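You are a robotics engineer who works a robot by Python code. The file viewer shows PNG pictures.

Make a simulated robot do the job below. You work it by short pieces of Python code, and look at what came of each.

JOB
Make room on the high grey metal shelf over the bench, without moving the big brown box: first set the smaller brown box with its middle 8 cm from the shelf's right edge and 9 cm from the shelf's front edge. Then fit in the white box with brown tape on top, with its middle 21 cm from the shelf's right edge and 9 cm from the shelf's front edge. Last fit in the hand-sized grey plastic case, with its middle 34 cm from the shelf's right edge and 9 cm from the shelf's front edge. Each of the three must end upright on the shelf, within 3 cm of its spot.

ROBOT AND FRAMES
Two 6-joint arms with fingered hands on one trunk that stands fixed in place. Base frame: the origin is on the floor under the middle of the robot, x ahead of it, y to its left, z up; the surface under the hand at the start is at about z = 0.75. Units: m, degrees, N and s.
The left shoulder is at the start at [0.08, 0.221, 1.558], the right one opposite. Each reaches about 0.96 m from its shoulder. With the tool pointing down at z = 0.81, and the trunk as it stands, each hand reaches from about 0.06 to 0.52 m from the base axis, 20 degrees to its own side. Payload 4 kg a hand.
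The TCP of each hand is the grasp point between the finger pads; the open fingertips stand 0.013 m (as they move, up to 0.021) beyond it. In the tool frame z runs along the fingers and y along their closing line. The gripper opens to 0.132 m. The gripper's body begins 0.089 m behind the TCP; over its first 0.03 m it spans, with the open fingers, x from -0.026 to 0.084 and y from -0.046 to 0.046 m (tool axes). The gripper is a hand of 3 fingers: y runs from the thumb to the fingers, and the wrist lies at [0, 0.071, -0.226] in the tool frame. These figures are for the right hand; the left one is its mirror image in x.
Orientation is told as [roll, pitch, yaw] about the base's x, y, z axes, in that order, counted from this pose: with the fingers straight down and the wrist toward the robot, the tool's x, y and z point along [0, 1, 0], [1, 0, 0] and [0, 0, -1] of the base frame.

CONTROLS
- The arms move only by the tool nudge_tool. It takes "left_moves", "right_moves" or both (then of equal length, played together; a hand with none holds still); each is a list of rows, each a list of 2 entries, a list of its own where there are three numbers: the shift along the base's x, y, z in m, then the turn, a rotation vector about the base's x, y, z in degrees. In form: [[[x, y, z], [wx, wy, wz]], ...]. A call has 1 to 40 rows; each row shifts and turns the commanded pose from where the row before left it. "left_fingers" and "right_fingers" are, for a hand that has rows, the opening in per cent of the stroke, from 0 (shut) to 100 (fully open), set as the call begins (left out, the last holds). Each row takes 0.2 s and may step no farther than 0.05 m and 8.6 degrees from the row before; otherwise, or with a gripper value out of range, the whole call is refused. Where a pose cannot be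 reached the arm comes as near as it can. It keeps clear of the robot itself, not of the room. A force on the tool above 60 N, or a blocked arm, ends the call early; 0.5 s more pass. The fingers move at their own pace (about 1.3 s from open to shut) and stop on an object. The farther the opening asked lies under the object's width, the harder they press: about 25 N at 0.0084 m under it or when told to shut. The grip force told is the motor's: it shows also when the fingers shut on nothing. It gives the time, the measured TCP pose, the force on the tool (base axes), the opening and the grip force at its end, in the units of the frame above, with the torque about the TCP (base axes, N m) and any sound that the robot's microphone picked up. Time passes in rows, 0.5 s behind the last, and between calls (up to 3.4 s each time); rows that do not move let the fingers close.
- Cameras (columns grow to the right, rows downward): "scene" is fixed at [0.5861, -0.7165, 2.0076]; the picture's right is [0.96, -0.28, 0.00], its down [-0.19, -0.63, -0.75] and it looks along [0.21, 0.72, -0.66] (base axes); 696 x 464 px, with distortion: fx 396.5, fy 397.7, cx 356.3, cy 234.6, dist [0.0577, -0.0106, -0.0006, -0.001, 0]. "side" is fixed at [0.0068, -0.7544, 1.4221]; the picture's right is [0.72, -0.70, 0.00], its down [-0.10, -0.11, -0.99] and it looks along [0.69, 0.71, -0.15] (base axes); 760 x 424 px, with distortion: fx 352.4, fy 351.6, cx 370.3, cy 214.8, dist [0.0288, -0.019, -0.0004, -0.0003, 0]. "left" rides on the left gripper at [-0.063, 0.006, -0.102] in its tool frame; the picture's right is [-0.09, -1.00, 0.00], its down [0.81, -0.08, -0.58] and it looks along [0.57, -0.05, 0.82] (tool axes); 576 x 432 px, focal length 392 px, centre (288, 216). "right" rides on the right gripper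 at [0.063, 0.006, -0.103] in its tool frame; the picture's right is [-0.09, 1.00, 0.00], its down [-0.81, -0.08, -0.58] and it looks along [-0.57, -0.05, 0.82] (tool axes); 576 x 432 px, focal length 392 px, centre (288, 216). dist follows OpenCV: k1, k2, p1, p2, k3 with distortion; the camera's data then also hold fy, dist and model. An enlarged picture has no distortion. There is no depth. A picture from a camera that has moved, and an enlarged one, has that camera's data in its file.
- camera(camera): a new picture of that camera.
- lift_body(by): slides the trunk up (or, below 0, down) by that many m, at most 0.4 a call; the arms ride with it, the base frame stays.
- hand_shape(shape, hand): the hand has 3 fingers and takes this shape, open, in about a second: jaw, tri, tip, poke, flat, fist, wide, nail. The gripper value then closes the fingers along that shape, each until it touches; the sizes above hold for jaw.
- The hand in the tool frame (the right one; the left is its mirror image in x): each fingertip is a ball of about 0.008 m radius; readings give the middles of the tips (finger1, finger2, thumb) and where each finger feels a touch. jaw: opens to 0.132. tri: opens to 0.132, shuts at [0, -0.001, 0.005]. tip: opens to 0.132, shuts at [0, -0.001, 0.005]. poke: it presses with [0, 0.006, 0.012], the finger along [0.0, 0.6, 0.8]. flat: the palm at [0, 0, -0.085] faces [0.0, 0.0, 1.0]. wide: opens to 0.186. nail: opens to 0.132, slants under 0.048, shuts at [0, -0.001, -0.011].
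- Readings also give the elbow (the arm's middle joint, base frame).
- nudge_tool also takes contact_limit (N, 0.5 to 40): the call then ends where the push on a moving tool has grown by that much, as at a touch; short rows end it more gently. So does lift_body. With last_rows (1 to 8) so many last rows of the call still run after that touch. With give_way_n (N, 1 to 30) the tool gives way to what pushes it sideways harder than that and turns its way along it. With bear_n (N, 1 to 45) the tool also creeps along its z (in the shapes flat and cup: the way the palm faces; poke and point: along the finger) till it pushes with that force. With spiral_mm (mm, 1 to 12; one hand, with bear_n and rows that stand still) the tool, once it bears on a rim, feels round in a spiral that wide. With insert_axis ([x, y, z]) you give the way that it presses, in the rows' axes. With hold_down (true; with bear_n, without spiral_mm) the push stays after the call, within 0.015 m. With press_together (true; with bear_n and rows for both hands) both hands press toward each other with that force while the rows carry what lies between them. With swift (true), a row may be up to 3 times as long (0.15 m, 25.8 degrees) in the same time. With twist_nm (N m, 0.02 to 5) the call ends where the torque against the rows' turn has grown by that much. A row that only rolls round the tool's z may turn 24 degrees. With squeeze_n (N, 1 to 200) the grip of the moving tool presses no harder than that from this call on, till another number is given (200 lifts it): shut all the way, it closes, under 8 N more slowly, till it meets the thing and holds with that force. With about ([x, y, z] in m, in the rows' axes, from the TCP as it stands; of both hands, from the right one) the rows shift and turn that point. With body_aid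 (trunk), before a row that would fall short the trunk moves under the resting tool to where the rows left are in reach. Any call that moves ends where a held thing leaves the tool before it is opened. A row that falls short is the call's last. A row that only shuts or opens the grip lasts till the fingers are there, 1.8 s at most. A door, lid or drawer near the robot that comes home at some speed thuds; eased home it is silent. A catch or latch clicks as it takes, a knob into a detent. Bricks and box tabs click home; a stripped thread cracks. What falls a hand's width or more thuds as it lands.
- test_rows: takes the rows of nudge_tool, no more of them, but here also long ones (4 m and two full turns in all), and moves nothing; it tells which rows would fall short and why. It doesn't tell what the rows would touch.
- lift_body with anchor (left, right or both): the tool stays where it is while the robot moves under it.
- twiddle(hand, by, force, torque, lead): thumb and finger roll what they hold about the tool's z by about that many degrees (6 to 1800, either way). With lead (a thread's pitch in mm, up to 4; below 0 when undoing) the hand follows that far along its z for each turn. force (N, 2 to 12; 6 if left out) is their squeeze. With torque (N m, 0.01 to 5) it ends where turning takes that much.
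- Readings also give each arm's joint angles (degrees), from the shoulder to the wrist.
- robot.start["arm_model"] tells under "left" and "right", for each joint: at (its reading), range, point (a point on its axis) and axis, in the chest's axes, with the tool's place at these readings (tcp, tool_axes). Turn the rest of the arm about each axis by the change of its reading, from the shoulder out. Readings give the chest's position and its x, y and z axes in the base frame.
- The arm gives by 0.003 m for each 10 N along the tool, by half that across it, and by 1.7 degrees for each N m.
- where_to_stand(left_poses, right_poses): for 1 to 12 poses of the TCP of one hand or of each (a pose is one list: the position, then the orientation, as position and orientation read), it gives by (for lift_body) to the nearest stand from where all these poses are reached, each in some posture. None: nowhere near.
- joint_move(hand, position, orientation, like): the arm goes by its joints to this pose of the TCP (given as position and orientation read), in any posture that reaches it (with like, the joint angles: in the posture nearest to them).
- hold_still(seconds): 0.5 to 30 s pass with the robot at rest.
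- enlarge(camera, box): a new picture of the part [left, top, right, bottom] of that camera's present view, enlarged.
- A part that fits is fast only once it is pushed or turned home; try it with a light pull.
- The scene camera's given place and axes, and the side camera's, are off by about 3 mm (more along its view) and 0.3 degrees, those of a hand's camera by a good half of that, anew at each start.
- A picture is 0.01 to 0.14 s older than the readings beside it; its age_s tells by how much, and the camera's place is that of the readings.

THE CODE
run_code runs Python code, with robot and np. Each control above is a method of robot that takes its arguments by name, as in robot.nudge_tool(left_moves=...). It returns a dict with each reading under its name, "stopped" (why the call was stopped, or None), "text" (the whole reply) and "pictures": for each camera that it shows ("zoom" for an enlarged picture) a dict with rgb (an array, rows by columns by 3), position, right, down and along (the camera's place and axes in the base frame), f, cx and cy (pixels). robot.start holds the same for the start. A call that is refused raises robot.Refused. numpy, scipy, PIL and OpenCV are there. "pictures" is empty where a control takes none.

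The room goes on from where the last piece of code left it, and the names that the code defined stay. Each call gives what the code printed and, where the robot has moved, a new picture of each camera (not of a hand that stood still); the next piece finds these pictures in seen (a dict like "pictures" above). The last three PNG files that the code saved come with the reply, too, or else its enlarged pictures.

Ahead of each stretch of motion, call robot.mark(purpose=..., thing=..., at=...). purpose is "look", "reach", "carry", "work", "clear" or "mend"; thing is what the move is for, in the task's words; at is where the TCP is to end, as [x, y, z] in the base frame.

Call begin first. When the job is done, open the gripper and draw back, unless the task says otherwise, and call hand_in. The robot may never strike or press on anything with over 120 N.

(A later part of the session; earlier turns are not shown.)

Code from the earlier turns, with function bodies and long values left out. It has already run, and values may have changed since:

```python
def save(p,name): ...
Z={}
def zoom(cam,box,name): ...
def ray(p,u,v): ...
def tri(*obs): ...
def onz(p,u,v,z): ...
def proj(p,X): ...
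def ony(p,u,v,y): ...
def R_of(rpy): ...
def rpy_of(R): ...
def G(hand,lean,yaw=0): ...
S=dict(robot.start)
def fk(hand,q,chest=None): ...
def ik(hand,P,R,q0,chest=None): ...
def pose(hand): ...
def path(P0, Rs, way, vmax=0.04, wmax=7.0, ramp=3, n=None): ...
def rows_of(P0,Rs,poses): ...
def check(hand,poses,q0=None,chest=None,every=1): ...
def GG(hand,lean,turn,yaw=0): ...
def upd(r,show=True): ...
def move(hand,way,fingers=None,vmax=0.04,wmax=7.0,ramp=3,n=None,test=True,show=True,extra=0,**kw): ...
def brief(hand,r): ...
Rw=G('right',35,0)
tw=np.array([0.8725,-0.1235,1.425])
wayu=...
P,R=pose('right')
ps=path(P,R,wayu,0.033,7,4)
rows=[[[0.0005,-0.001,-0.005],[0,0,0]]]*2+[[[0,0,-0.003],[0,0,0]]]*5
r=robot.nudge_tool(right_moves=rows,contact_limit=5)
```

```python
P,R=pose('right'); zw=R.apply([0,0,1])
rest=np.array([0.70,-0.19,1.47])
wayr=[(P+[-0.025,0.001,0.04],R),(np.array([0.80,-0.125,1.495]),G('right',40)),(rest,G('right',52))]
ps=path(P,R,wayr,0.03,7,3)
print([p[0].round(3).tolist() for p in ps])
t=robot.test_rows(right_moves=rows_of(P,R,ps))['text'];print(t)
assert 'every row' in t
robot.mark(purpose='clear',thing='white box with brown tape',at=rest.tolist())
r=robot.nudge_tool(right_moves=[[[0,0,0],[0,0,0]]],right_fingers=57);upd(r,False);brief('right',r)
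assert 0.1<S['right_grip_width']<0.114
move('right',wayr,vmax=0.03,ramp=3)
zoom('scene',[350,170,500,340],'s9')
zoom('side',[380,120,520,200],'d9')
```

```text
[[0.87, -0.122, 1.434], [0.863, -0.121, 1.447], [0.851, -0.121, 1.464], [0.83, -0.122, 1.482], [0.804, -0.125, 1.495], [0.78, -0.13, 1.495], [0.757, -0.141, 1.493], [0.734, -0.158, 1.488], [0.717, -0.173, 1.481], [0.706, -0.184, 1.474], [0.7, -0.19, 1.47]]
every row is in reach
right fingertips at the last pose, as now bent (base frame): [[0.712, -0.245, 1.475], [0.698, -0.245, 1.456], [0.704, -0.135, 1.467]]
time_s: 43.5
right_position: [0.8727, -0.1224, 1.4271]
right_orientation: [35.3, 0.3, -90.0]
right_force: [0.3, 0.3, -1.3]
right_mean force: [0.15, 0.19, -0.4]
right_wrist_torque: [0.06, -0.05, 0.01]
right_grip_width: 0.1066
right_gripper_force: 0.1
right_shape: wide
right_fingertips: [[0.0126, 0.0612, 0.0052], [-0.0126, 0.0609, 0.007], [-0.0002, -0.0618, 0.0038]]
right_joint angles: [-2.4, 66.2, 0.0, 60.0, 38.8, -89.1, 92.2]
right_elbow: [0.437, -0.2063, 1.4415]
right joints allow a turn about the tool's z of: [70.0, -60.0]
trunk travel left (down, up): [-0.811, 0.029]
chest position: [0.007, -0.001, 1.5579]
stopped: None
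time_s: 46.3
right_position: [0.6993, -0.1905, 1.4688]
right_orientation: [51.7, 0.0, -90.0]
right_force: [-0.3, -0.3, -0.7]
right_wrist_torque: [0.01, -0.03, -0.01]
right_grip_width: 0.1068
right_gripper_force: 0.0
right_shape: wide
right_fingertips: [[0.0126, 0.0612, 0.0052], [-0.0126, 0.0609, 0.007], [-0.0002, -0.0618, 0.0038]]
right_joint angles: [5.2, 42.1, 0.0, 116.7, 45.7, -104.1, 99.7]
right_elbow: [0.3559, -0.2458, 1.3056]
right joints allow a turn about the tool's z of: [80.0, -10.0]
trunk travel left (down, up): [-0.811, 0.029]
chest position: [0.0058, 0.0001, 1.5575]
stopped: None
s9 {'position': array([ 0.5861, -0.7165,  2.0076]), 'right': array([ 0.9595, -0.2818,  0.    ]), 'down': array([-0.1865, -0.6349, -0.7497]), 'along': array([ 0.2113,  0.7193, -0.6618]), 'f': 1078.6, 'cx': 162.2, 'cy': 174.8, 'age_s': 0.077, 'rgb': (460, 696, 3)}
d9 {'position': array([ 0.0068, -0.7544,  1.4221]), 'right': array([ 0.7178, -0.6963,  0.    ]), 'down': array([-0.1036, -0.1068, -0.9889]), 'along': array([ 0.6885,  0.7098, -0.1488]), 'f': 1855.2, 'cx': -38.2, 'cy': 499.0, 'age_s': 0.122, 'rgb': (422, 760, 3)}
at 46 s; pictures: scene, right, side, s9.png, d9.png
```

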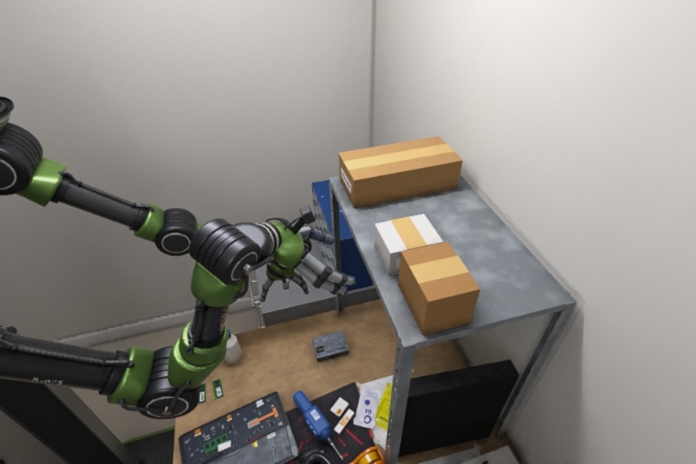

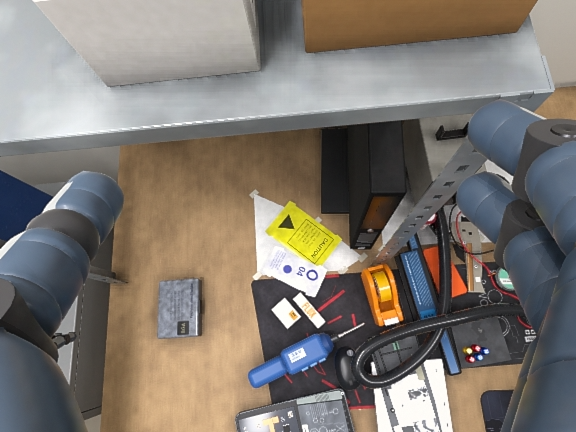

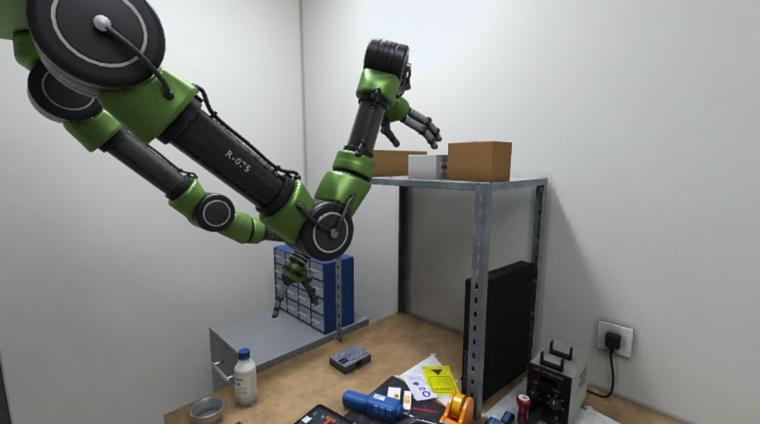

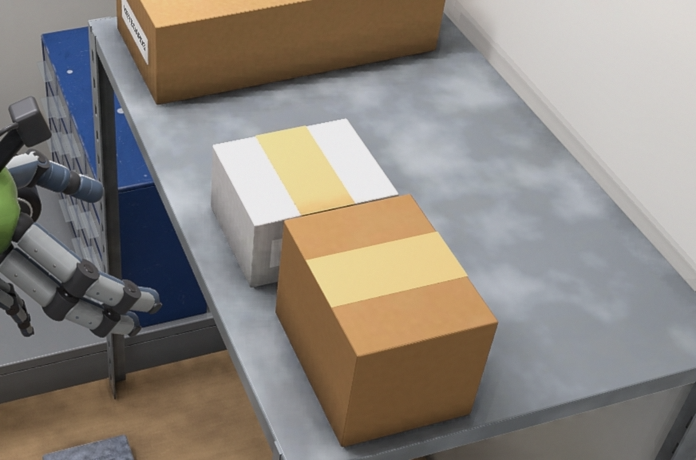

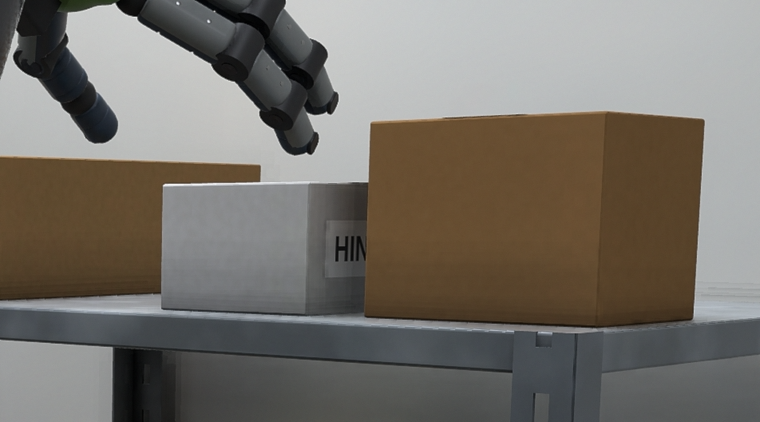

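```python
Z['r5']=seen['right']
c=np.array([onz('s9',u,v,1.4425) for u,v in [(212,145),(346,118),(255,226)]]);print('white top',c,(c[1]+c[2])/2)
print('hand cam: white bot',onz('r5',108,85,1.372),onz('r5',260,70,1.372),'brown',onz('r5',306,53,1.372),'corner',onz('r5',553,90,1.372))
P,R=pose('left')
lean=32
Rc=G('left',lean,0)
gc=np.array([0.699,0.0865,0.774]); d=0.16
top=gc+[0,0,0.06+d]
wayl=[(np.array([0.64,0.20,0.965]),GG('left',17,17)),(np.array([0.68,0.135,0.99]),GG('left',28,58)),(top,Rc)]
ps=path(P,R,wayl,0.04,7.2,2)
q=check('left',ps)
print(robot.test_rows(left_moves=rows_of(P,R,ps))['text'])
ch=np.array(S['chest position'])-[0,0,d]
q=check('left',[(gc+[0,0,0.06],Rc),(gc,Rc),(gc+[-0.02,0,0.05],Rc)],q,ch)
st=gc+[-0.02,0,0.05+d]
wayu=[(np.array([0.677,0.04,1.25]),Rc),(np.array([0.68,0.01,1.39]),Rc),(np.array([0.74,0.003,1.43]),Rc),(np.array([0.852,0.0,1.42]),Rc)]
pu=path(st,Rc,wayu,0.035,7,3)
check('left',pu,q,every=1)
print(robot.test_rows(left_moves=rows_of(P,R,ps+pu))['text'])
zoom('scene',[300,320,360,370],'c2')
zoom('right',[140,265,220,350],'c3')
```

```text
white top [[ 0.8159 -0.0785  1.4425]
 [ 0.9354 -0.0766  1.4425]
 [ 0.817  -0.1777  1.4425]] [ 0.8762  -0.12715  1.4425 ]
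hand cam: white bot [ 0.8202 -0.0716  1.372 ] [ 0.8204 -0.171   1.372 ] brown [ 0.8297 -0.201   1.372 ] corner [ 0.787  -0.3433  1.372 ]
0 [0.604 0.219 0.945] [  -0.   38.   39.    1. -115.    2.] err 0.0000 elbow [0.34 0.22 1.29] wrist [0.67 0.22 1.17]
1 [0.613 0.215 0.95 ] [   0.   35.   46.    3. -115.    5.] err 0.0000 elbow [0.33 0.22 1.27] wrist [0.66 0.22 1.18]
2 [0.625 0.21  0.957] [   0.   32.   53.    7. -113.   10.] err 0.0000 elbow [0.31 0.22 1.26] wrist [0.65 0.22 1.19]
3 [0.636 0.203 0.963] [   0.   30.   57.   10. -110.   15.] err 0.0000 elbow [0.3  0.22 1.25] wrist [0.64 0.22 1.2 ]
4 [0.645 0.195 0.968] [  -0.   29.   60.   14. -108.   20.] err 0.0000 elbow [0.3  0.22 1.25] wrist [0.64 0.22 1.2 ]
5 [0.653 0.186 0.973] [  -0.   28.   62.   18. -105.   26.] err 0.0000 elbow [0.29 0.22 1.24] wrist [0.63 0.22 1.21]
6 [0.66  0.175 0.978] [  -1.   27.   64.   21. -102.   32.] err 0.0000 elbow [0.28 0.22 1.24] wrist [0.63 0.21 1.21]
7 [0.666 0.163 0.983] [ -1.  26.  66.  25. -98.  39.] err 0.0000 elbow [0.28 0.22 1.24] wrist [0.62 0.21 1.21]
8 [0.672 0.151 0.987] [ -2.  25.  68.  29. -94.  45.] err 0.0000 elbow [0.27 0.21 1.23] wrist [0.61 0.2  1.21]
9 [0.678 0.14  0.989] [ -3.  24.  69.  32. -89.  50.] err 0.0000 elbow [0.27 0.21 1.23] wrist [0.61 0.2  1.21]
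10 [0.683 0.129 0.991] [ -3.  23.  69.  34. -85.  55.] err 0.0000 elbow [0.26 0.21 1.23] wrist [0.6  0.19 1.21]
11 [0.688 0.118 0.992] [ -4.  22.  70.  37. -80.  60.] err 0.0000 elbow [0.26 0.21 1.23] wrist [0.6  0.18 1.2 ]
12 [0.692 0.108 0.993] [ -5.  21.  71.  39. -74.  65.] err 0.0000 elbow [0.25 0.21 1.22] wrist [0.59 0.18 1.2 ]
13 [0.696 0.097 0.994] [ -6.  20.  71.  40. -68.  70.] err 0.0000 elbow [0.25 0.2  1.22] wrist [0.59 0.17 1.19]
14 [0.698 0.09  0.994] [ -7.  20.  72.  41. -64.  73.] err 0.0000 elbow [0.24 0.2  1.22] wrist [0.58 0.16 1.19]
15 [0.699 0.086 0.994] [ -7.  19.  72.  42. -62.  75.] err 0.0000 elbow [0.24 0.2  1.22] wrist [0.58 0.16 1.19]
every row is in reach
left fingertips at the last pose, as now bent (base frame): [[0.71, 0.161, 0.997], [0.689, 0.161, 0.984], [0.699, 0.012, 0.991]]
0 [0.699 0.086 0.834] [ -7.  19.  72.  42. -62.  75.] err 0.0000 elbow [0.24 0.2  1.06] wrist [0.58 0.16 1.03]
1 [0.699 0.086 0.774] [ -7.  22.  58.  47. -54.  66.] err 0.0000 elbow [0.25 0.2  1.06] wrist [0.58 0.16 0.97]
2 [0.679 0.086 0.824] [ -8.  16.  75.  42. -62.  75.] err 0.0000 elbow [0.22 0.2  1.05] wrist [0.56 0.16 1.02]
0 [0.679 0.085 0.992] [ -8.  16.  76.  41. -62.  76.] err 0.0000 elbow [0.22 0.2  1.21] wrist [0.56 0.16 1.18]
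1 [0.678 0.083 1.009] [ -8.  16.  79.  40. -64.  78.] err 0.0000 elbow [0.22 0.2  1.21] wrist [0.56 0.15 1.2 ]
2 [0.678 0.079 1.033] [ -8.  16.  83.  39. -67.  82.] err 0.0000 elbow [0.22 0.2  1.21] wrist [0.56 0.15 1.22]
3 [0.678 0.073 1.066] [ -9.  17.  88.  37. -71.  86.] err 0.0000 elbow [0.22 0.2  1.21] wrist [0.56 0.14 1.26]
4 [0.677 0.068 1.099] [-10.  18.  92.  36. -75.  89.] err 0.0000 elbow [0.23 0.2  1.21] wrist [0.56 0.14 1.29]
5 [0.677 0.062 1.132] [-10.  19.  95.  35. -78.  93.] err 0.0000 elbow [0.24 0.19 1.22] wrist [0.56 0.13 1.32]
6 [0.677 0.056 1.164] [-11.  21.  98.  34. -82.  96.] err 0.0000 elbow [0.25 0.19 1.22] wrist [0.56 0.13 1.36]
7 [0.677 0.05  1.197] [-12.  23. 101.  33. -86.  99.] err 0.0000 elbow [0.26 0.18 1.23] wrist [0.56 0.12 1.39]
8 [0.677 0.044 1.23 ] [-13.  26. 103.  33. -89. 102.] err 0.0000 elbow [0.27 0.18 1.24] wrist [0.56 0.11 1.42]
9 [0.677 0.038 1.262] [-13.  29. 104.  32. -93. 105.] err 0.0000 elbow [0.29 0.17 1.25] wrist [0.56 0.11 1.45]
10 [0.677 0.03  1.298] [-14.  33. 105.  32. -96. 108.] err 0.0000 elbow [0.31 0.16 1.26] wrist [0.56 0.1  1.49]
11 [0.678 0.022 1.333] [ -15.   37.  105.   32. -100.  111.] err 0.0000 elbow [0.33 0.16 1.28] wrist [0.56 0.09 1.52]
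12 [0.679 0.015 1.365] [ -16.   40.  105.   31. -102.  113.] err 0.0000 elbow [0.34 0.15 1.3 ] wrist [0.56 0.09 1.56]
13 [0.68  0.01  1.391] [ -16.   44.  104.   31. -104.  115.] err 0.0000 elbow [0.36 0.14 1.31] wrist [0.56 0.08 1.58]
14 [0.701 0.006 1.416] [ -16.   49.   99.   31. -104.  114.] err 0.0000 elbow [0.37 0.14 1.34] wrist [0.58 0.08 1.61]
15 [0.736 0.003 1.43 ] [ -15.   54.   90.   32. -101.  112.] err 0.0000 elbow [0.39 0.14 1.37] wrist [0.62 0.07 1.62]
16 [0.767 0.002 1.43 ] [-15.  57.  82.  32. -98. 109.] err 0.0000 elbow [0.4  0.14 1.39] wrist [0.65 0.07 1.62]
17 [8.000e-01 1.000e-03 1.428e+00] [-14.  61.  73.  32. -93. 106.] err 0.0000 elbow [0.42 0.14 1.41] wrist [0.68 0.07 1.62]
18 [0.825 0.    1.425] [-13.  64.  65.  32. -89. 103.] err 0.0000 elbow [0.42 0.14 1.43] wrist [0.71 0.07 1.62]
19 [0.843 0.    1.422] [-13.  67.  59.  32. -86. 101.] err 0.0000 elbow [0.43 0.14 1.45] wrist [0.72 0.07 1.61]
20 [0.852 0.    1.42 ] [-13.  68.  55.  33. -85. 100.] err 0.0000 elbow [0.43 0.14 1.46] wrist [0.73 0.07 1.61]
every row is in reach
left fingertips at the last pose, as now bent (base frame): [[0.863, 0.075, 1.423], [0.842, 0.075, 1.41], [0.852, -0.074, 1.417]]
c2 {'position': array([ 0.5861, -0.7165,  2.0076]), 'right': array([ 0.9595, -0.2818,  0.    ]), 'down': array([-0.1865, -0.6349, -0.7497]), 'along': array([ 0.2113,  0.7193, -0.6618]), 'f': 3689.6, 'cx': 591.2, 'cy': -789.4, 'age_s': 0.077, 'rgb': (460, 696, 3)}
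c3 {'position': array([ 0.6592, -0.1949,  1.5827]), 'right': array([-0.0579, -0.9957, -0.0728]), 'down': array([-0.9562,  0.0762, -0.2826]), 'along': array([ 0.2869,  0.0532, -0.9564]), 'f': 1992.6, 'cx': 836.9, 'cy': -249.0, 'age_s': 0.017, 'rgb': (432, 576, 3)}
at 46 s; pictures: scene, side, c2.png, c3.png
```

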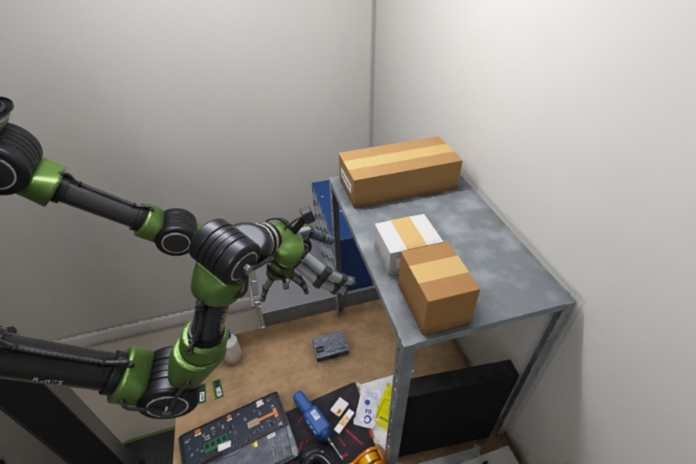

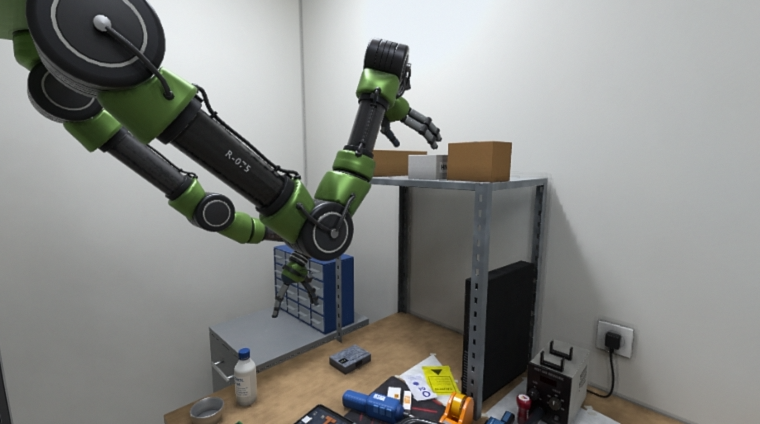

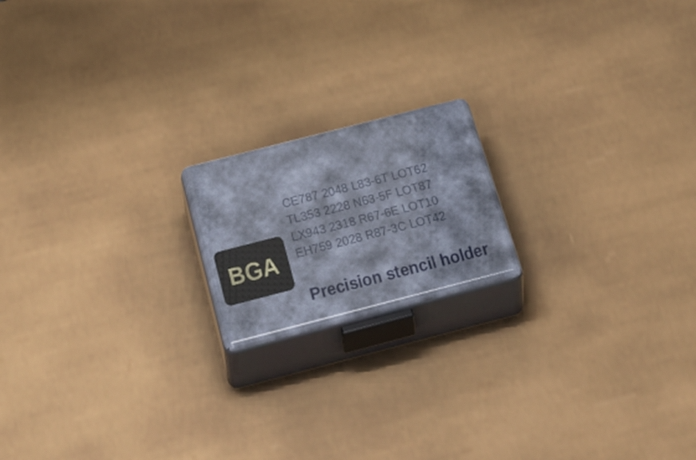

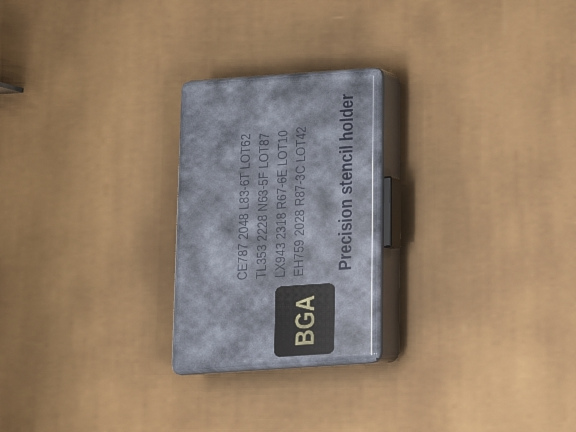

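```python
Rc=G('left',27,0)
gc=np.array([0.697,0.0865,0.774]); d=0.145
top=gc+[0,0,0.055+d]
wayl=[(np.array([0.64,0.20,0.96]),GG('left',16,17)),(np.array([0.68,0.135,0.975]),GG('left',25,58)),(top,Rc)]
P,R=pose('left')
ps=path(P,R,wayl,0.04,7.2,2)
st=gc+[-0.02,0,0.05+d]
wayu=[(np.array([0.677,0.04,1.25]),Rc),(np.array([0.68,0.01,1.39]),Rc),(np.array([0.74,0.003,1.43]),Rc),(np.array([0.852,0.0,1.42]),Rc),(np.array([0.85,0.0,1.393]),Rc)]
pu=path(st,Rc,wayu,0.04,7,3)
t=robot.test_rows(left_moves=rows_of(P,R,ps+pu))['text'];print(t)
assert 'every row' in t
robot.mark(purpose='reach',thing='grey plastic case',at=gc.tolist())
move('left',wayl,fingers=84,vmax=0.04,wmax=7.2,ramp=2)
r=robot.lift_body(by=-d);upd(r)
zoom('side',[280,300,420,400],'d10')
```

```text
every row is in reach
left fingertips at the last pose, as now bent (base frame): [[0.861, 0.075, 1.395], [0.84, 0.075, 1.384], [0.85, -0.074, 1.39]]
time_s: 51.0
left_position: [0.6955, 0.0876, 0.9756]
left_orientation: [-27.0, -0.2, 90.1]
left_force: [-0.6, -0.4, -0.1]
left_wrist_torque: [-0.02, 0.01, 0.03]
left_grip_width: 0.1103
left_gripper_force: 0.1
left_shape: jaw
left_fingertips: [[-0.0128, 0.0626, 0.0061], [0.0125, 0.063, 0.0057], [0.0, -0.0632, 0.0033]]
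left_joint angles: [-7.0, 21.3, 0.0, 67.7, 41.3, -64.1, 76.8]
left_elbow: [0.2512, 0.202, 1.2238]
left joints allow a turn about the tool's z of: [270.0, -60.0]
trunk travel left (down, up): [-0.811, 0.029]
chest position: [0.0053, -0.0002, 1.5575]
stopped: None
time_s: 53.4
left_position: [0.6947, 0.0883, 0.8304]
left_orientation: [-27.0, -0.2, 90.1]
left_force: [-0.3, -0.8, -0.1]
left_wrist_torque: [0.02, 0.03, 0.01]
left_grip_width: 0.1103
left_gripper_force: 0.0
left_shape: jaw
left_fingertips: [[-0.0128, 0.0626, 0.0061], [0.0125, 0.063, 0.0057], [0.0, -0.0632, 0.0033]]
left_joint angles: [-7.0, 21.3, 0.0, 67.6, 41.3, -64.0, 76.7]
left_elbow: [0.2497, 0.1989, 1.0807]
right_position: [0.7004, -0.1906, 1.3254]
right_orientation: [51.6, 0.0, -90.0]
right_force: [-0.3, 0.1, 0.3]
right_wrist_torque: [0.0, -0.01, 0.03]
right_grip_width: 0.1068
right_gripper_force: 0.2
right_shape: wide
right_fingertips: [[0.0126, 0.0612, 0.0052], [-0.0126, 0.0609, 0.007], [-0.0002, -0.0618, 0.0038]]
right_joint angles: [5.2, 42.1, 0.0, 116.5, 45.7, -104.1, 99.6]
right_elbow: [0.3607, -0.2446, 1.1626]
trunk travel left (down, up): [-0.666, 0.174]
chest position: [0.0048, -0.0007, 1.413]
chest axes: [[1.0, 0.0, -0.0031], [0.0, 1.0, 0.0003], [0.0031, -0.0003, 1.0]]
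d10 {'position': array([ 0.0068, -0.7544,  1.4221]), 'right': array([ 0.7178, -0.6963,  0.    ]), 'down': array([-0.1036, -0.1068, -0.9889]), 'along': array([ 0.6885,  0.7098, -0.1488]), 'f': 1495.3, 'cx': 465.7, 'cy': -361.5, 'age_s': 0.069, 'rgb': (422, 760, 3)}
at 53 s; pictures: scene, right, left, side, d10.png
```

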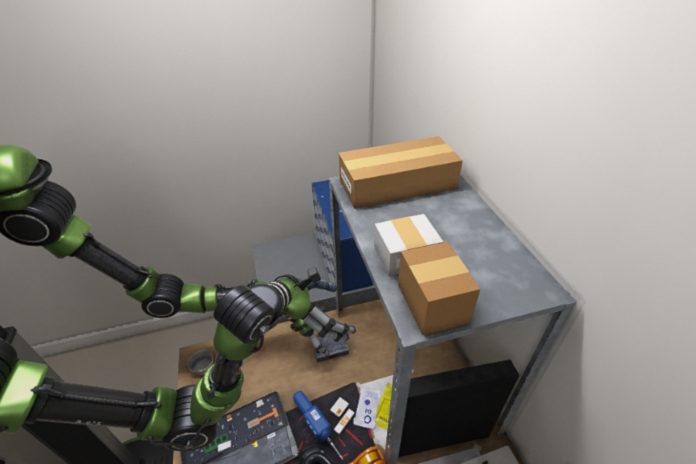

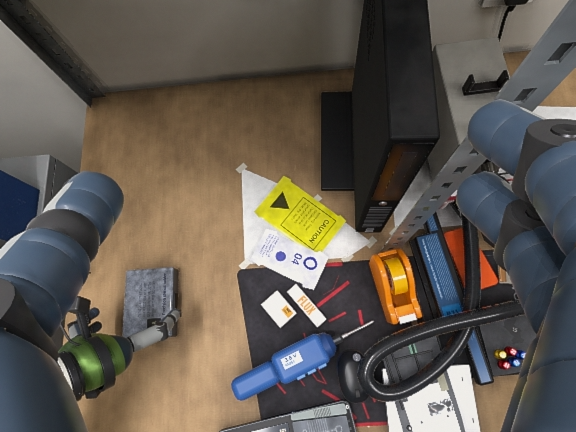

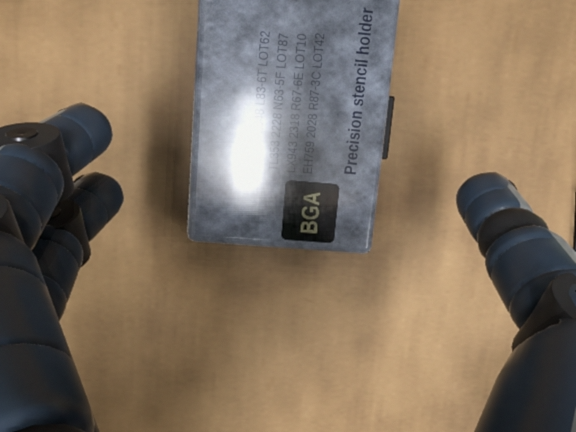

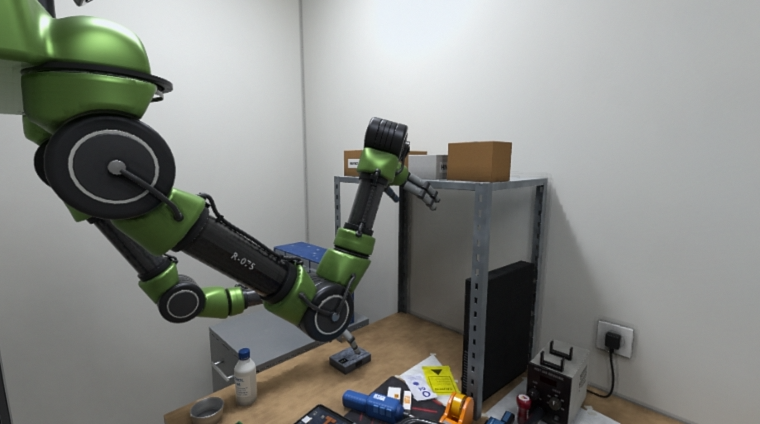

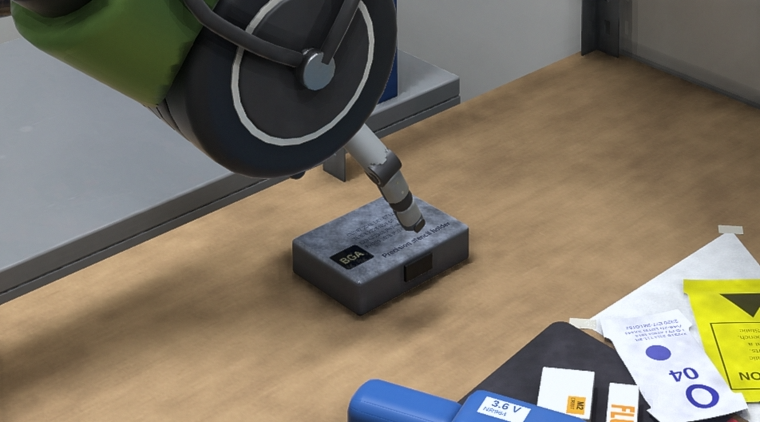

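```python
Z['l1']=seen['left']
c=np.array([onz('l1',u,v,0.780) for u,v in [(187,241),(370,252),(198,2),(399,2),(388,158),(394,97)]]);print(c)
print(tri(('l1',370,252),('d10',361,283)),tri(('l1',187,241),('d10',293,240)))
yc=c[:4,1].mean(); print(yc)
assert abs(yc-0.0865)<0.006
gc=np.array([c[:2,0].mean()+0.031,yc,0.7725]);print(gc)
move('left',[(gc,Rc)],vmax=0.013,ramp=2)
r=robot.nudge_tool(left_moves=[[[0,0,0],[0,0,0]]],left_fingers=0,squeeze_n=20);upd(r,False);brief('left',r)
zoom('side',[310,325,400,390],'d10')
```

```text
[[0.663  0.129  0.78  ]
 [0.6641 0.047  0.78  ]
 [0.7625 0.1293 0.78  ]
 [0.7706 0.047  0.78  ]
 [0.7066 0.0438 0.78  ]
 [0.7325 0.0444 0.78  ]]
(array([0.6671, 0.0443, 0.7795]), [0.0039, 0.0039]) (array([0.6662, 0.1257, 0.7816]), [0.004, 0.004])
0.088075
[0.69455  0.088075 0.7725  ]
time_s: 55.2
left_position: [0.6955, 0.0866, 0.7725]
left_orientation: [-27.0, -0.2, 90.0]
left_force: [0.0, -0.3, -0.4]
left_wrist_torque: [-0.04, -0.02, 0.0]
left_grip_width: 0.1103
left_gripper_force: 0.0
left_shape: jaw
left_fingertips: [[-0.0128, 0.0626, 0.0061], [0.0125, 0.063, 0.0057], [0.0, -0.0632, 0.0033]]
left_joint angles: [-7.0, 24.2, 0.0, 53.2, 45.9, -55.7, 67.6]
left_elbow: [0.2669, 0.1956, 1.0894]
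left joints allow a turn about the tool's z of: [270.0, -60.0]
trunk travel left (down, up): [-0.666, 0.174]
chest position: [0.005, -0.0007, 1.413]
stopped: None
time_s: 57.1
left_position: [0.6956, 0.0866, 0.7723]
left_orientation: [-27.0, -0.3, 90.0]
left_force: [-0.2, -0.6, 0.0]
left_mean force: [-0.27, 0.1, -0.25]
left_wrist_torque: [0.0, 0.01, -0.01]
left_grip_width: 0.0788
left_gripper_force: 19.9
left_shape: jaw
left_fingertips: [[-0.0115, 0.0496, 0.0051], [0.012, 0.0489, 0.005], [-0.0005, -0.0465, 0.0041]]
left_touch: [[-0.0121, 0.0441, 0.0048], [0.0119, 0.0446, 0.0052], [-0.0003, -0.0415, 0.0041]]
left_joint angles: [-7.1, 24.2, 0.0, 53.2, 45.9, -55.7, 67.6]
left_elbow: [0.2669, 0.1956, 1.0894]
left joints allow a turn about the tool's z of: [270.0, -60.0]
trunk travel left (down, up): [-0.666, 0.174]
chest position: [0.0051, -0.0008, 1.413]
stopped: None
d10 {'position': array([ 0.0068, -0.7544,  1.4221]), 'right': array([ 0.7178, -0.6963,  0.    ]), 'down': array([-0.1036, -0.1068, -0.9889]), 'along': array([ 0.6885,  0.7098, -0.1488]), 'f': 2303.0, 'cx': 479.5, 'cy': -719.9, 'age_s': 0.118, 'rgb': (422, 760, 3)}
at 57 s; pictures: scene, left, side, d10.png
```

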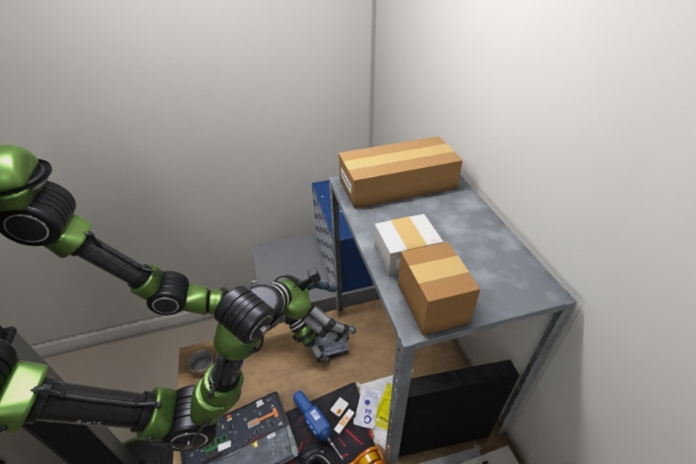

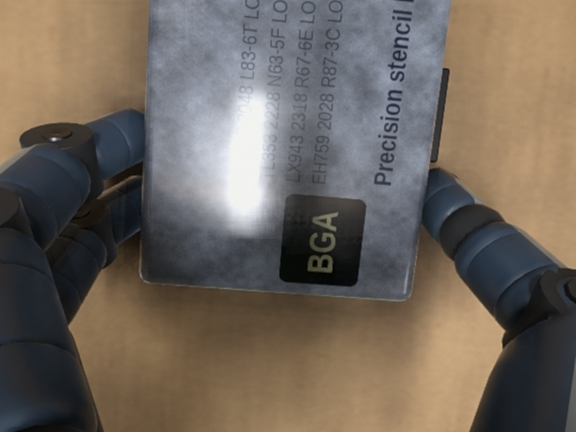

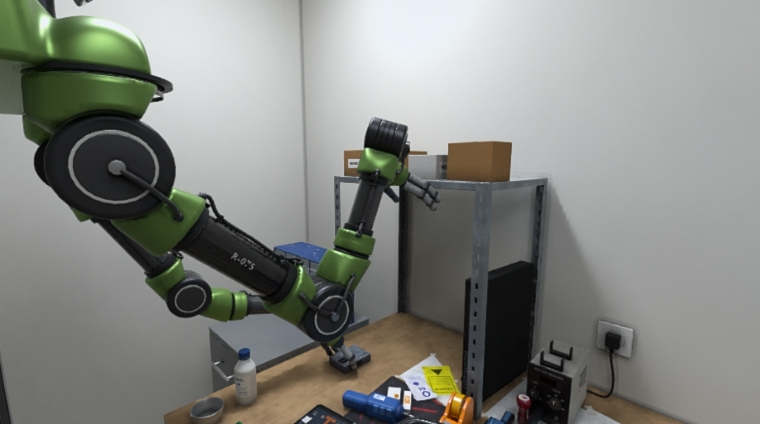

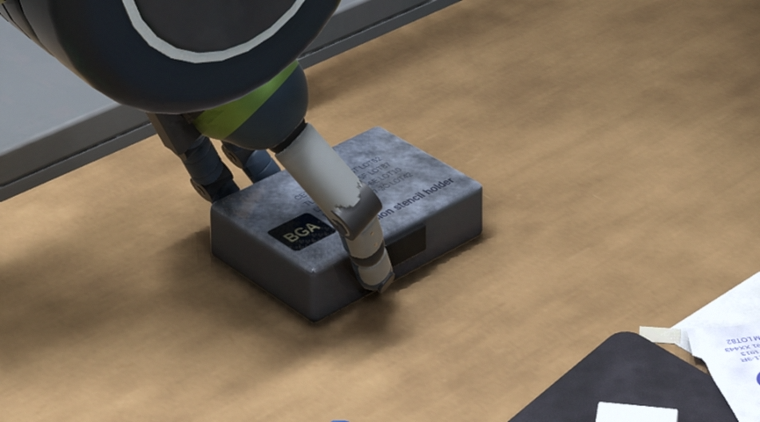

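```python
tc=np.array([0.8505,-0.001,1.393])
robot.mark(purpose='carry',thing='grey plastic case',at=tc.tolist())
P,R=pose('left')
move('left',[(P+[-0.006,-0.002,0.035],Rc)],vmax=0.013,ramp=2)
zoom('side',[310,315,400,380],'d10')
```

```text
time_s: 58.6
left_position: [0.6877, 0.0845, 0.8068]
left_orientation: [-27.1, 0.5, 90.0]
left_force: [-0.2, 0.6, -1.8]
left_wrist_torque: [-0.02, 0.04, -0.01]
left_grip_width: 0.0788
left_gripper_force: 20.1
left_shape: jaw
left_fingertips: [[-0.0115, 0.0496, 0.0051], [0.012, 0.0489, 0.005], [-0.0005, -0.0465, 0.0041]]
left_touch: [[-0.0124, 0.0445, 0.005], [0.0119, 0.0446, 0.0049], [-0.0006, -0.0416, 0.0042]]
left_joint angles: [-7.2, 20.8, 0.0, 64.1, 43.3, -60.9, 73.6]
left_elbow: [0.2482, 0.2012, 1.0755]
left joints allow a turn about the tool's z of: [270.0, -60.0]
trunk travel left (down, up): [-0.666, 0.174]
chest position: [0.0051, -0.0007, 1.413]
stopped: None
d10 {'position': array([ 0.0068, -0.7544,  1.4221]), 'right': array([ 0.7178, -0.6963,  0.    ]), 'down': array([-0.1036, -0.1068, -0.9889]), 'along': array([ 0.6885,  0.7098, -0.1488]), 'f': 2300.1, 'cx': 479.4, 'cy': -653.8, 'age_s': 0.091, 'rgb': (422, 760, 3)}
at 59 s; pictures: scene, left, side, d10.png
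```

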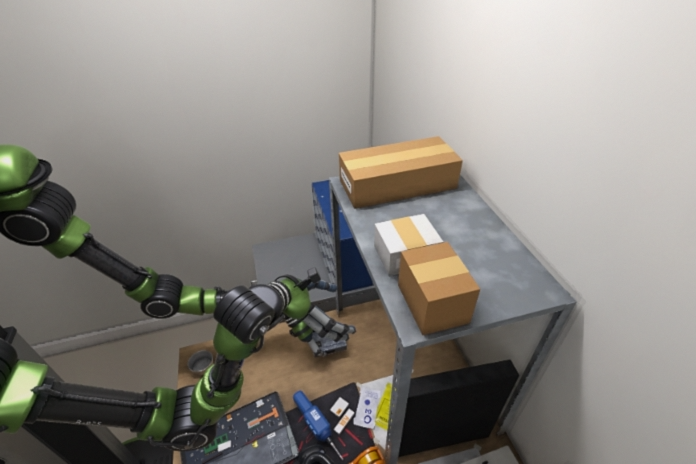

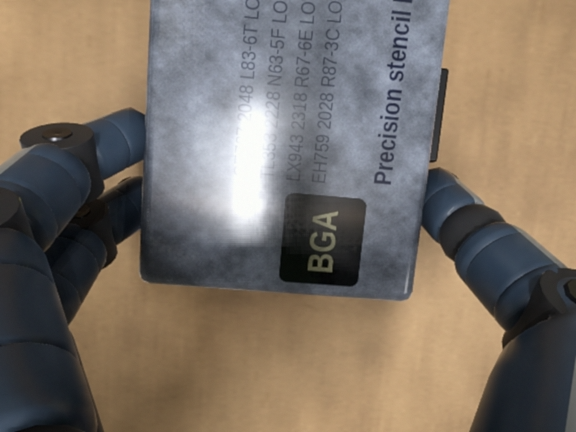

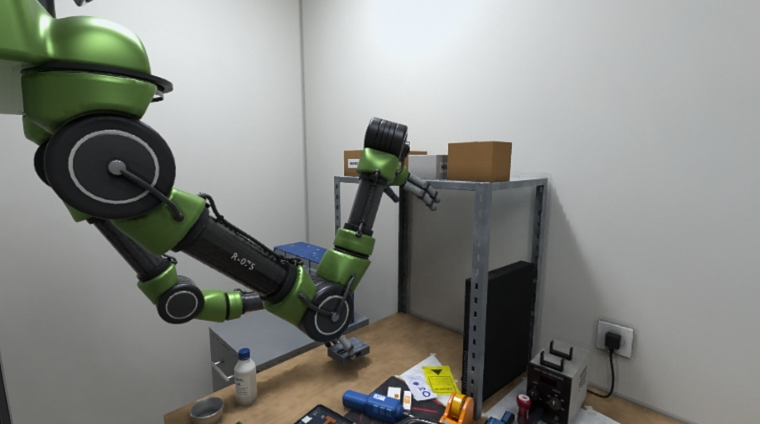

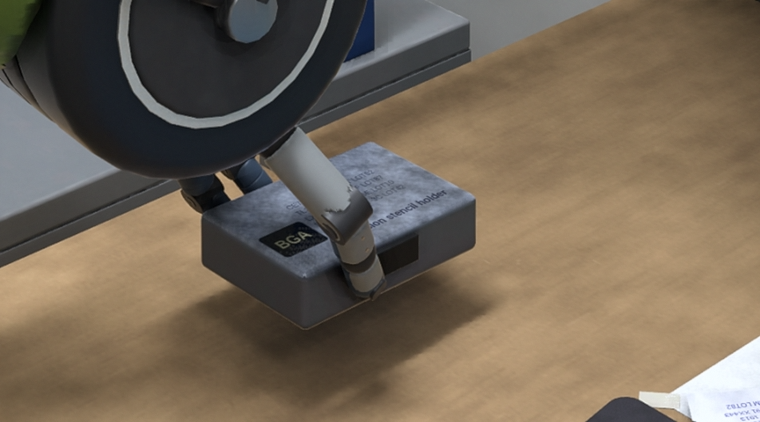

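```python
r=robot.lift_body(by=d);upd(r,False);brief('left',r)
assert r['stopped'] is None and S['left_grip_width']>0.07
wayu=[(np.array([0.672,0.03,1.27]),Rc),(np.array([0.678,0.012,1.405]),Rc),(np.array([0.74,0.004,1.436]),Rc),(np.array([0.81,0.001,1.43]),Rc),(np.array([0.8505,0.001,1.413]),Rc)]
P,R=pose('left')
ps=path(P,R,wayu,0.033,7,4)
print([(p[0].round(3).tolist()) for p in ps[-14:]])
move('left',wayu,vmax=0.033,ramp=4)
zoom('scene',[320,140,470,290],'s10')
```

```text
time_s: 60.8
left_position: [0.6886, 0.0837, 0.9509]
left_orientation: [-27.1, 0.5, 90.0]
left_force: [-0.1, -0.5, -0.9]
left_wrist_torque: [0.01, 0.05, -0.01]
left_grip_width: 0.0788
left_gripper_force: 19.9
left_shape: jaw
left_fingertips: [[-0.0115, 0.0496, 0.0051], [0.012, 0.0489, 0.005], [-0.0005, -0.0465, 0.0041]]
left_touch: [[-0.0116, 0.0444, 0.0051], [0.0124, 0.0435, 0.0056], [0.0007, -0.0404, 0.004]]
left_joint angles: [-7.2, 20.8, 0.0, 64.2, 43.2, -60.8, 73.7]
left_elbow: [0.2461, 0.2, 1.219]
trunk travel left (down, up): [-0.811, 0.029]
chest position: [0.0052, -0.001, 1.558]
stopped: None
[[0.672, 0.035, 1.236], [0.672, 0.03, 1.268], [0.672, 0.026, 1.302], [0.673, 0.021, 1.338], [0.675, 0.017, 1.372], [0.677, 0.013, 1.399], [0.69, 0.009, 1.419], [0.725, 0.005, 1.434], [0.757, 0.003, 1.436], [0.79, 0.001, 1.433], [0.815, 0.001, 1.429], [0.833, 0.001, 1.422], [0.845, 0.001, 1.416], [0.85, 0.001, 1.413]]
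time_s: 66.7
left_position: [0.851, 0.0015, 1.4154]
left_orientation: [-27.0, -0.1, 90.1]
left_force: [-0.4, 0.2, -0.9]
left_wrist_torque: [0.0, 0.04, 0.0]
left_grip_width: 0.0787
left_gripper_force: 20.4
left_shape: jaw
left_fingertips: [[-0.0115, 0.0496, 0.0051], [0.012, 0.0489, 0.005], [-0.0005, -0.0465, 0.0041]]
left_touch: [[-0.0113, 0.0442, 0.0053], [0.0121, 0.0442, 0.0047], [0.0001, -0.0418, 0.0039]]
left_joint angles: [-12.7, 71.0, 0.0, 50.6, 33.4, -86.9, 101.4]
left_elbow: [0.4347, 0.1419, 1.4718]
left joints allow a turn about the tool's z of: [30.0, -60.0]
trunk travel left (down, up): [-0.811, 0.029]
chest position: [0.0063, -0.0003, 1.5578]
stopped: None
s10 {'position': array([ 0.5861, -0.7165,  2.0076]), 'right': array([ 0.9595, -0.2818,  0.    ]), 'down': array([-0.1865, -0.6349, -0.7497]), 'along': array([ 0.2113,  0.7193, -0.6618]), 'f': 1222.6, 'cx': 229.2, 'cy': 289.6, 'age_s': 0.098, 'rgb': (460, 696, 3)}
at 67 s; pictures: scene, right, left, side, s10.png
```

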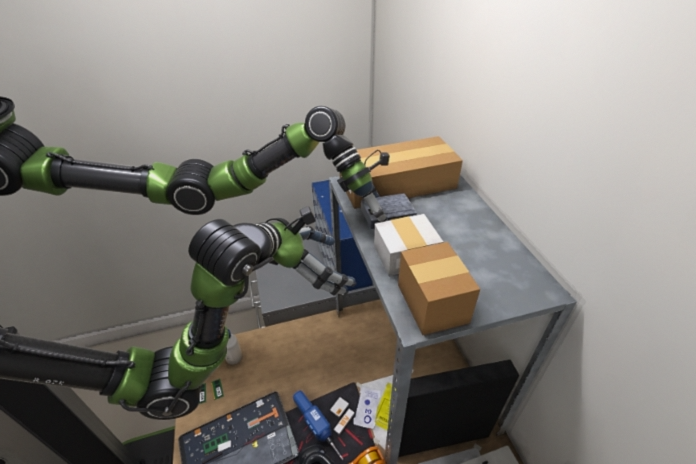

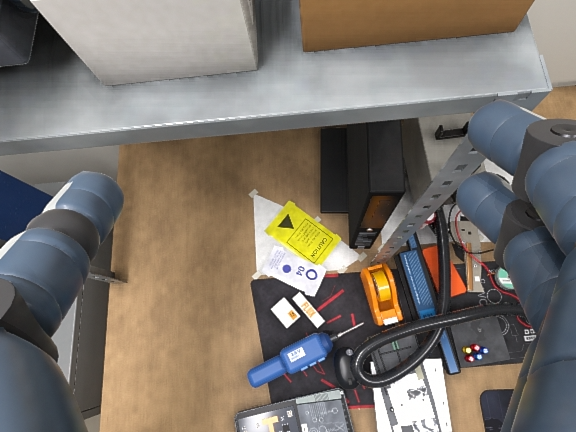

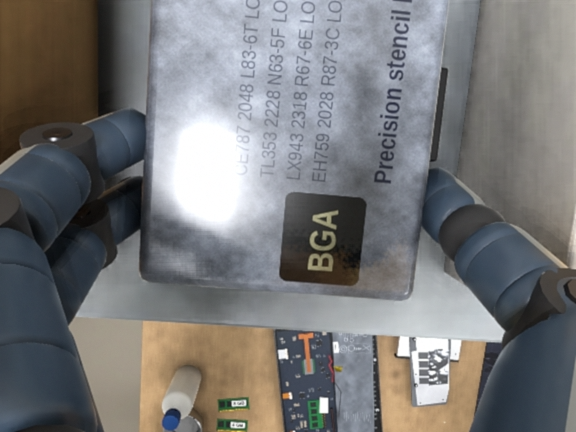

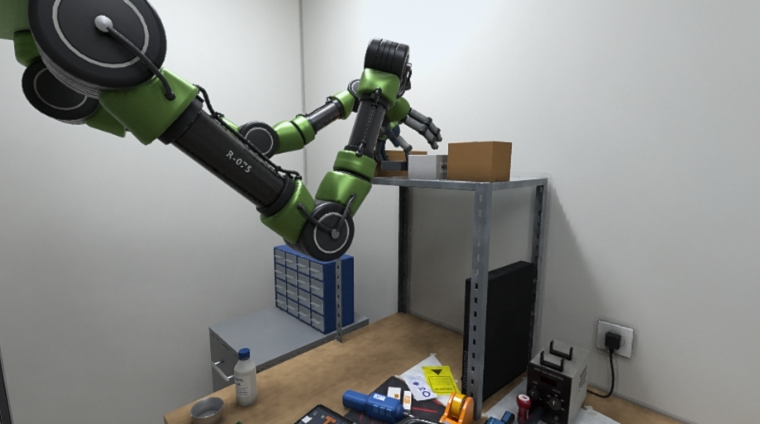

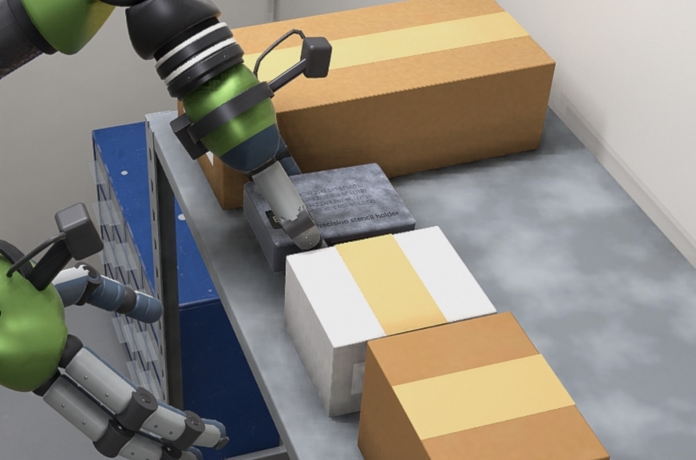

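```python
rows=[[[0,-0.0004,-0.005],[0,0,0]]]*3+[[[0,0,-0.0025],[0,0,0]]]*4
r=robot.nudge_tool(left_moves=rows,contact_limit=3);upd(r,False);brief('left',r)
zoom('side',[365,135,455,190],'d11')
```

```text
time_s: 69.0
left_position: [0.8512, 0.0014, 1.3938]
left_orientation: [-27.1, -0.3, 90.0]
left_force: [0.9, 1.0, 1.0]
left_wrist_torque: [0.08, -0.04, 0.0]
left_grip_width: 0.0783
left_gripper_force: 19.9
left_shape: jaw
left_fingertips: [[-0.0115, 0.0496, 0.0051], [0.012, 0.0489, 0.005], [-0.0005, -0.0465, 0.0041]]
left_touch: [[-0.0114, 0.0438, 0.005], [0.0113, 0.0438, 0.0044], [0.0002, -0.0414, 0.0041]]
left_joint angles: [-12.7, 68.8, 0.0, 51.3, 33.3, -85.6, 100.5]
left_elbow: [0.4333, 0.1395, 1.457]
left joints allow a turn about the tool's z of: [30.0, -60.0]
trunk travel left (down, up): [-0.811, 0.029]
chest position: [0.0059, -0.0001, 1.5578]
stopped in row 7 (left hand): the force on the tool changed by as much as was asked; the commanded pose now lies on the row's line, as far along as the tool got
stopped: stopped in row 7 (left hand): the force on the tool changed by as much as was asked; the commanded pose now lies on the row's line, as far along as the tool got
d11 {'position': array([ 0.0068, -0.7544,  1.4221]), 'right': array([ 0.7178, -0.6963,  0.    ]), 'down': array([-0.1036, -0.1068, -0.9889]), 'along': array([ 0.6885,  0.7098, -0.1488]), 'f': 2699.5, 'cx': 76.1, 'cy': 611.3, 'age_s': 0.083, 'rgb': (422, 760, 3)}
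at 69 s; pictures: scene, left, side, d11.png
```

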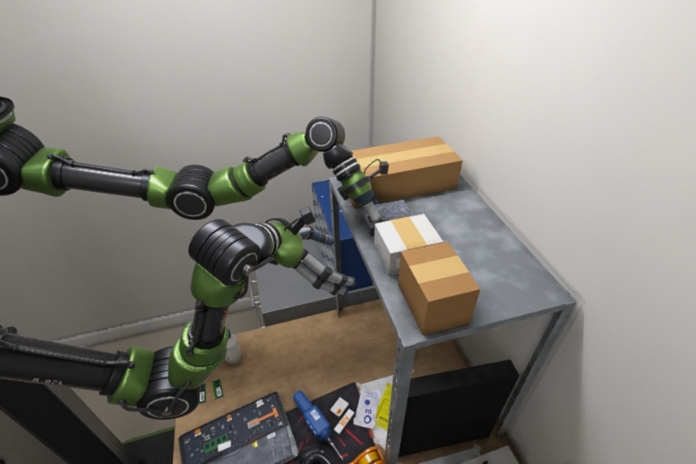

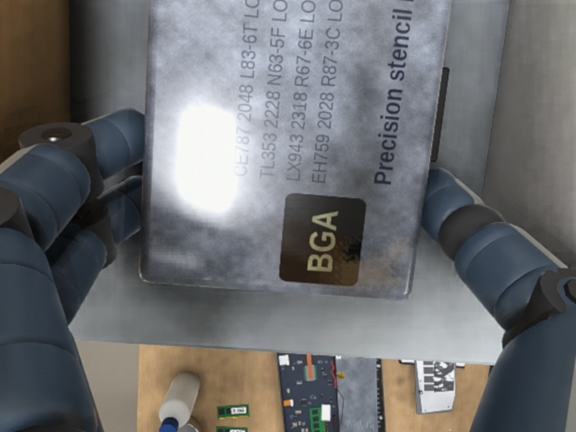

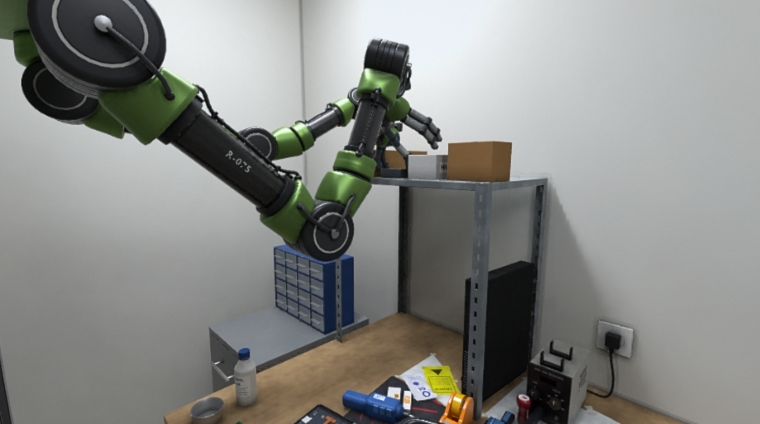

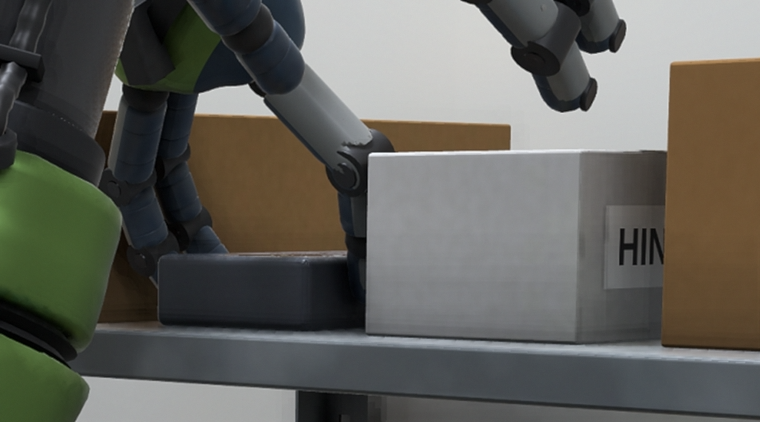

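```python
P,R=pose('left')
end=np.array([0.69,0.04,1.47])
wayr=[(P+[-0.025,0,0.035],R),(np.array([0.775,0.002,1.462]),G('left',32)),(end,G('left',44))]
ps=path(P,R,wayr,0.03,7,3)
t=robot.test_rows(left_moves=rows_of(P,R,ps))['text'];print(t)
assert 'every row' in t
robot.mark(purpose='clear',thing='grey plastic case',at=end.tolist())
r=robot.nudge_tool(left_moves=[[[0,0,0],[0,0,0]]],left_fingers=70);upd(r,False);brief('left',r)
assert 0.087<S['left_grip_width']<0.098
move('left',wayr,vmax=0.03,ramp=3)
zoom('scene',[320,125,500,355],'s11')
zoom('side',[335,130,525,200],'d12')
zoom('scene',[320,130,470,260],'s12')
```

```text
every row is in reach
left fingertips at the last pose, as now bent (base frame): [[0.702, 0.089, 1.473], [0.684, 0.089, 1.456], [0.692, -0.007, 1.466]]
time_s: 70.0
left_position: [0.8513, 0.0015, 1.3935]
left_orientation: [-27.1, -0.2, 90.0]
left_force: [0.5, 1.5, -0.3]
left_mean force: [0.07, 0.56, 0.21]
left_wrist_torque: [0.01, 0.0, -0.04]
left_grip_width: 0.0932
left_gripper_force: 0.1
left_shape: jaw
left_fingertips: [[-0.0119, 0.0553, 0.0053], [0.0128, 0.0548, 0.005], [-0.0004, -0.0556, 0.0045]]
left_touch: [-, -, [0.0005, -0.0727, -0.0512]]
left_joint angles: [-12.7, 68.8, 0.0, 51.3, 33.5, -85.6, 100.5]
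left_elbow: [0.4333, 0.1395, 1.457]
left joints allow a turn about the tool's z of: [30.0, -60.0]
trunk travel left (down, up): [-0.811, 0.029]
chest position: [0.0061, -0.0001, 1.5578]
stopped: None
time_s: 72.5
left_position: [0.6891, 0.0396, 1.4698]
left_orientation: [-43.8, 0.3, 89.7]
left_force: [-0.9, 0.5, -0.6]
left_wrist_torque: [0.01, 0.01, 0.01]
left_grip_width: 0.0921
left_gripper_force: 0.0
left_shape: jaw
left_fingertips: [[-0.0119, 0.0553, 0.0053], [0.0128, 0.0548, 0.005], [-0.0002, -0.0558, 0.0039]]
left_joint angles: [-13.7, 46.9, 0.0, 111.6, 31.6, -105.4, 110.7]
left_elbow: [0.3721, 0.1501, 1.3288]
left joints allow a turn about the tool's z of: [10.0, -70.0]
trunk travel left (down, up): [-0.811, 0.029]
chest position: [0.0043, -0.0004, 1.5564]
stopped: None
s11 {'position': array([ 0.5861, -0.7165,  2.0076]), 'right': array([ 0.9595, -0.2818,  0.    ]), 'down': array([-0.1865, -0.6349, -0.7497]), 'along': array([ 0.2113,  0.7193, -0.6618]), 'f': 799.0, 'cx': 240.6, 'cy': 219.0, 'age_s': 0.056, 'rgb': (460, 696, 3)}
d12 {'position': array([ 0.0068, -0.7544,  1.4221]), 'right': array([ 0.7178, -0.6963,  0.    ]), 'down': array([-0.1036, -0.1068, -0.9889]), 'along': array([ 0.6885,  0.7098, -0.1488]), 'f': 1414.9, 'cx': 141.4, 'cy': 410.4, 'age_s': 0.101, 'rgb': (422, 760, 3)}
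s12 {'position': array([ 0.5861, -0.7165,  2.0076]), 'right': array([ 0.9595, -0.2818,  0.    ]), 'down': array([-0.1865, -0.6349, -0.7497]), 'along': array([ 0.2113,  0.7193, -0.6618]), 'f': 1411.9, 'cx': 210.9, 'cy': 369.4, 'age_s': 0.056, 'rgb': (460, 696, 3)}
at 73 s; pictures: scene, left, side, s11.png, d12.png, s12.png
```

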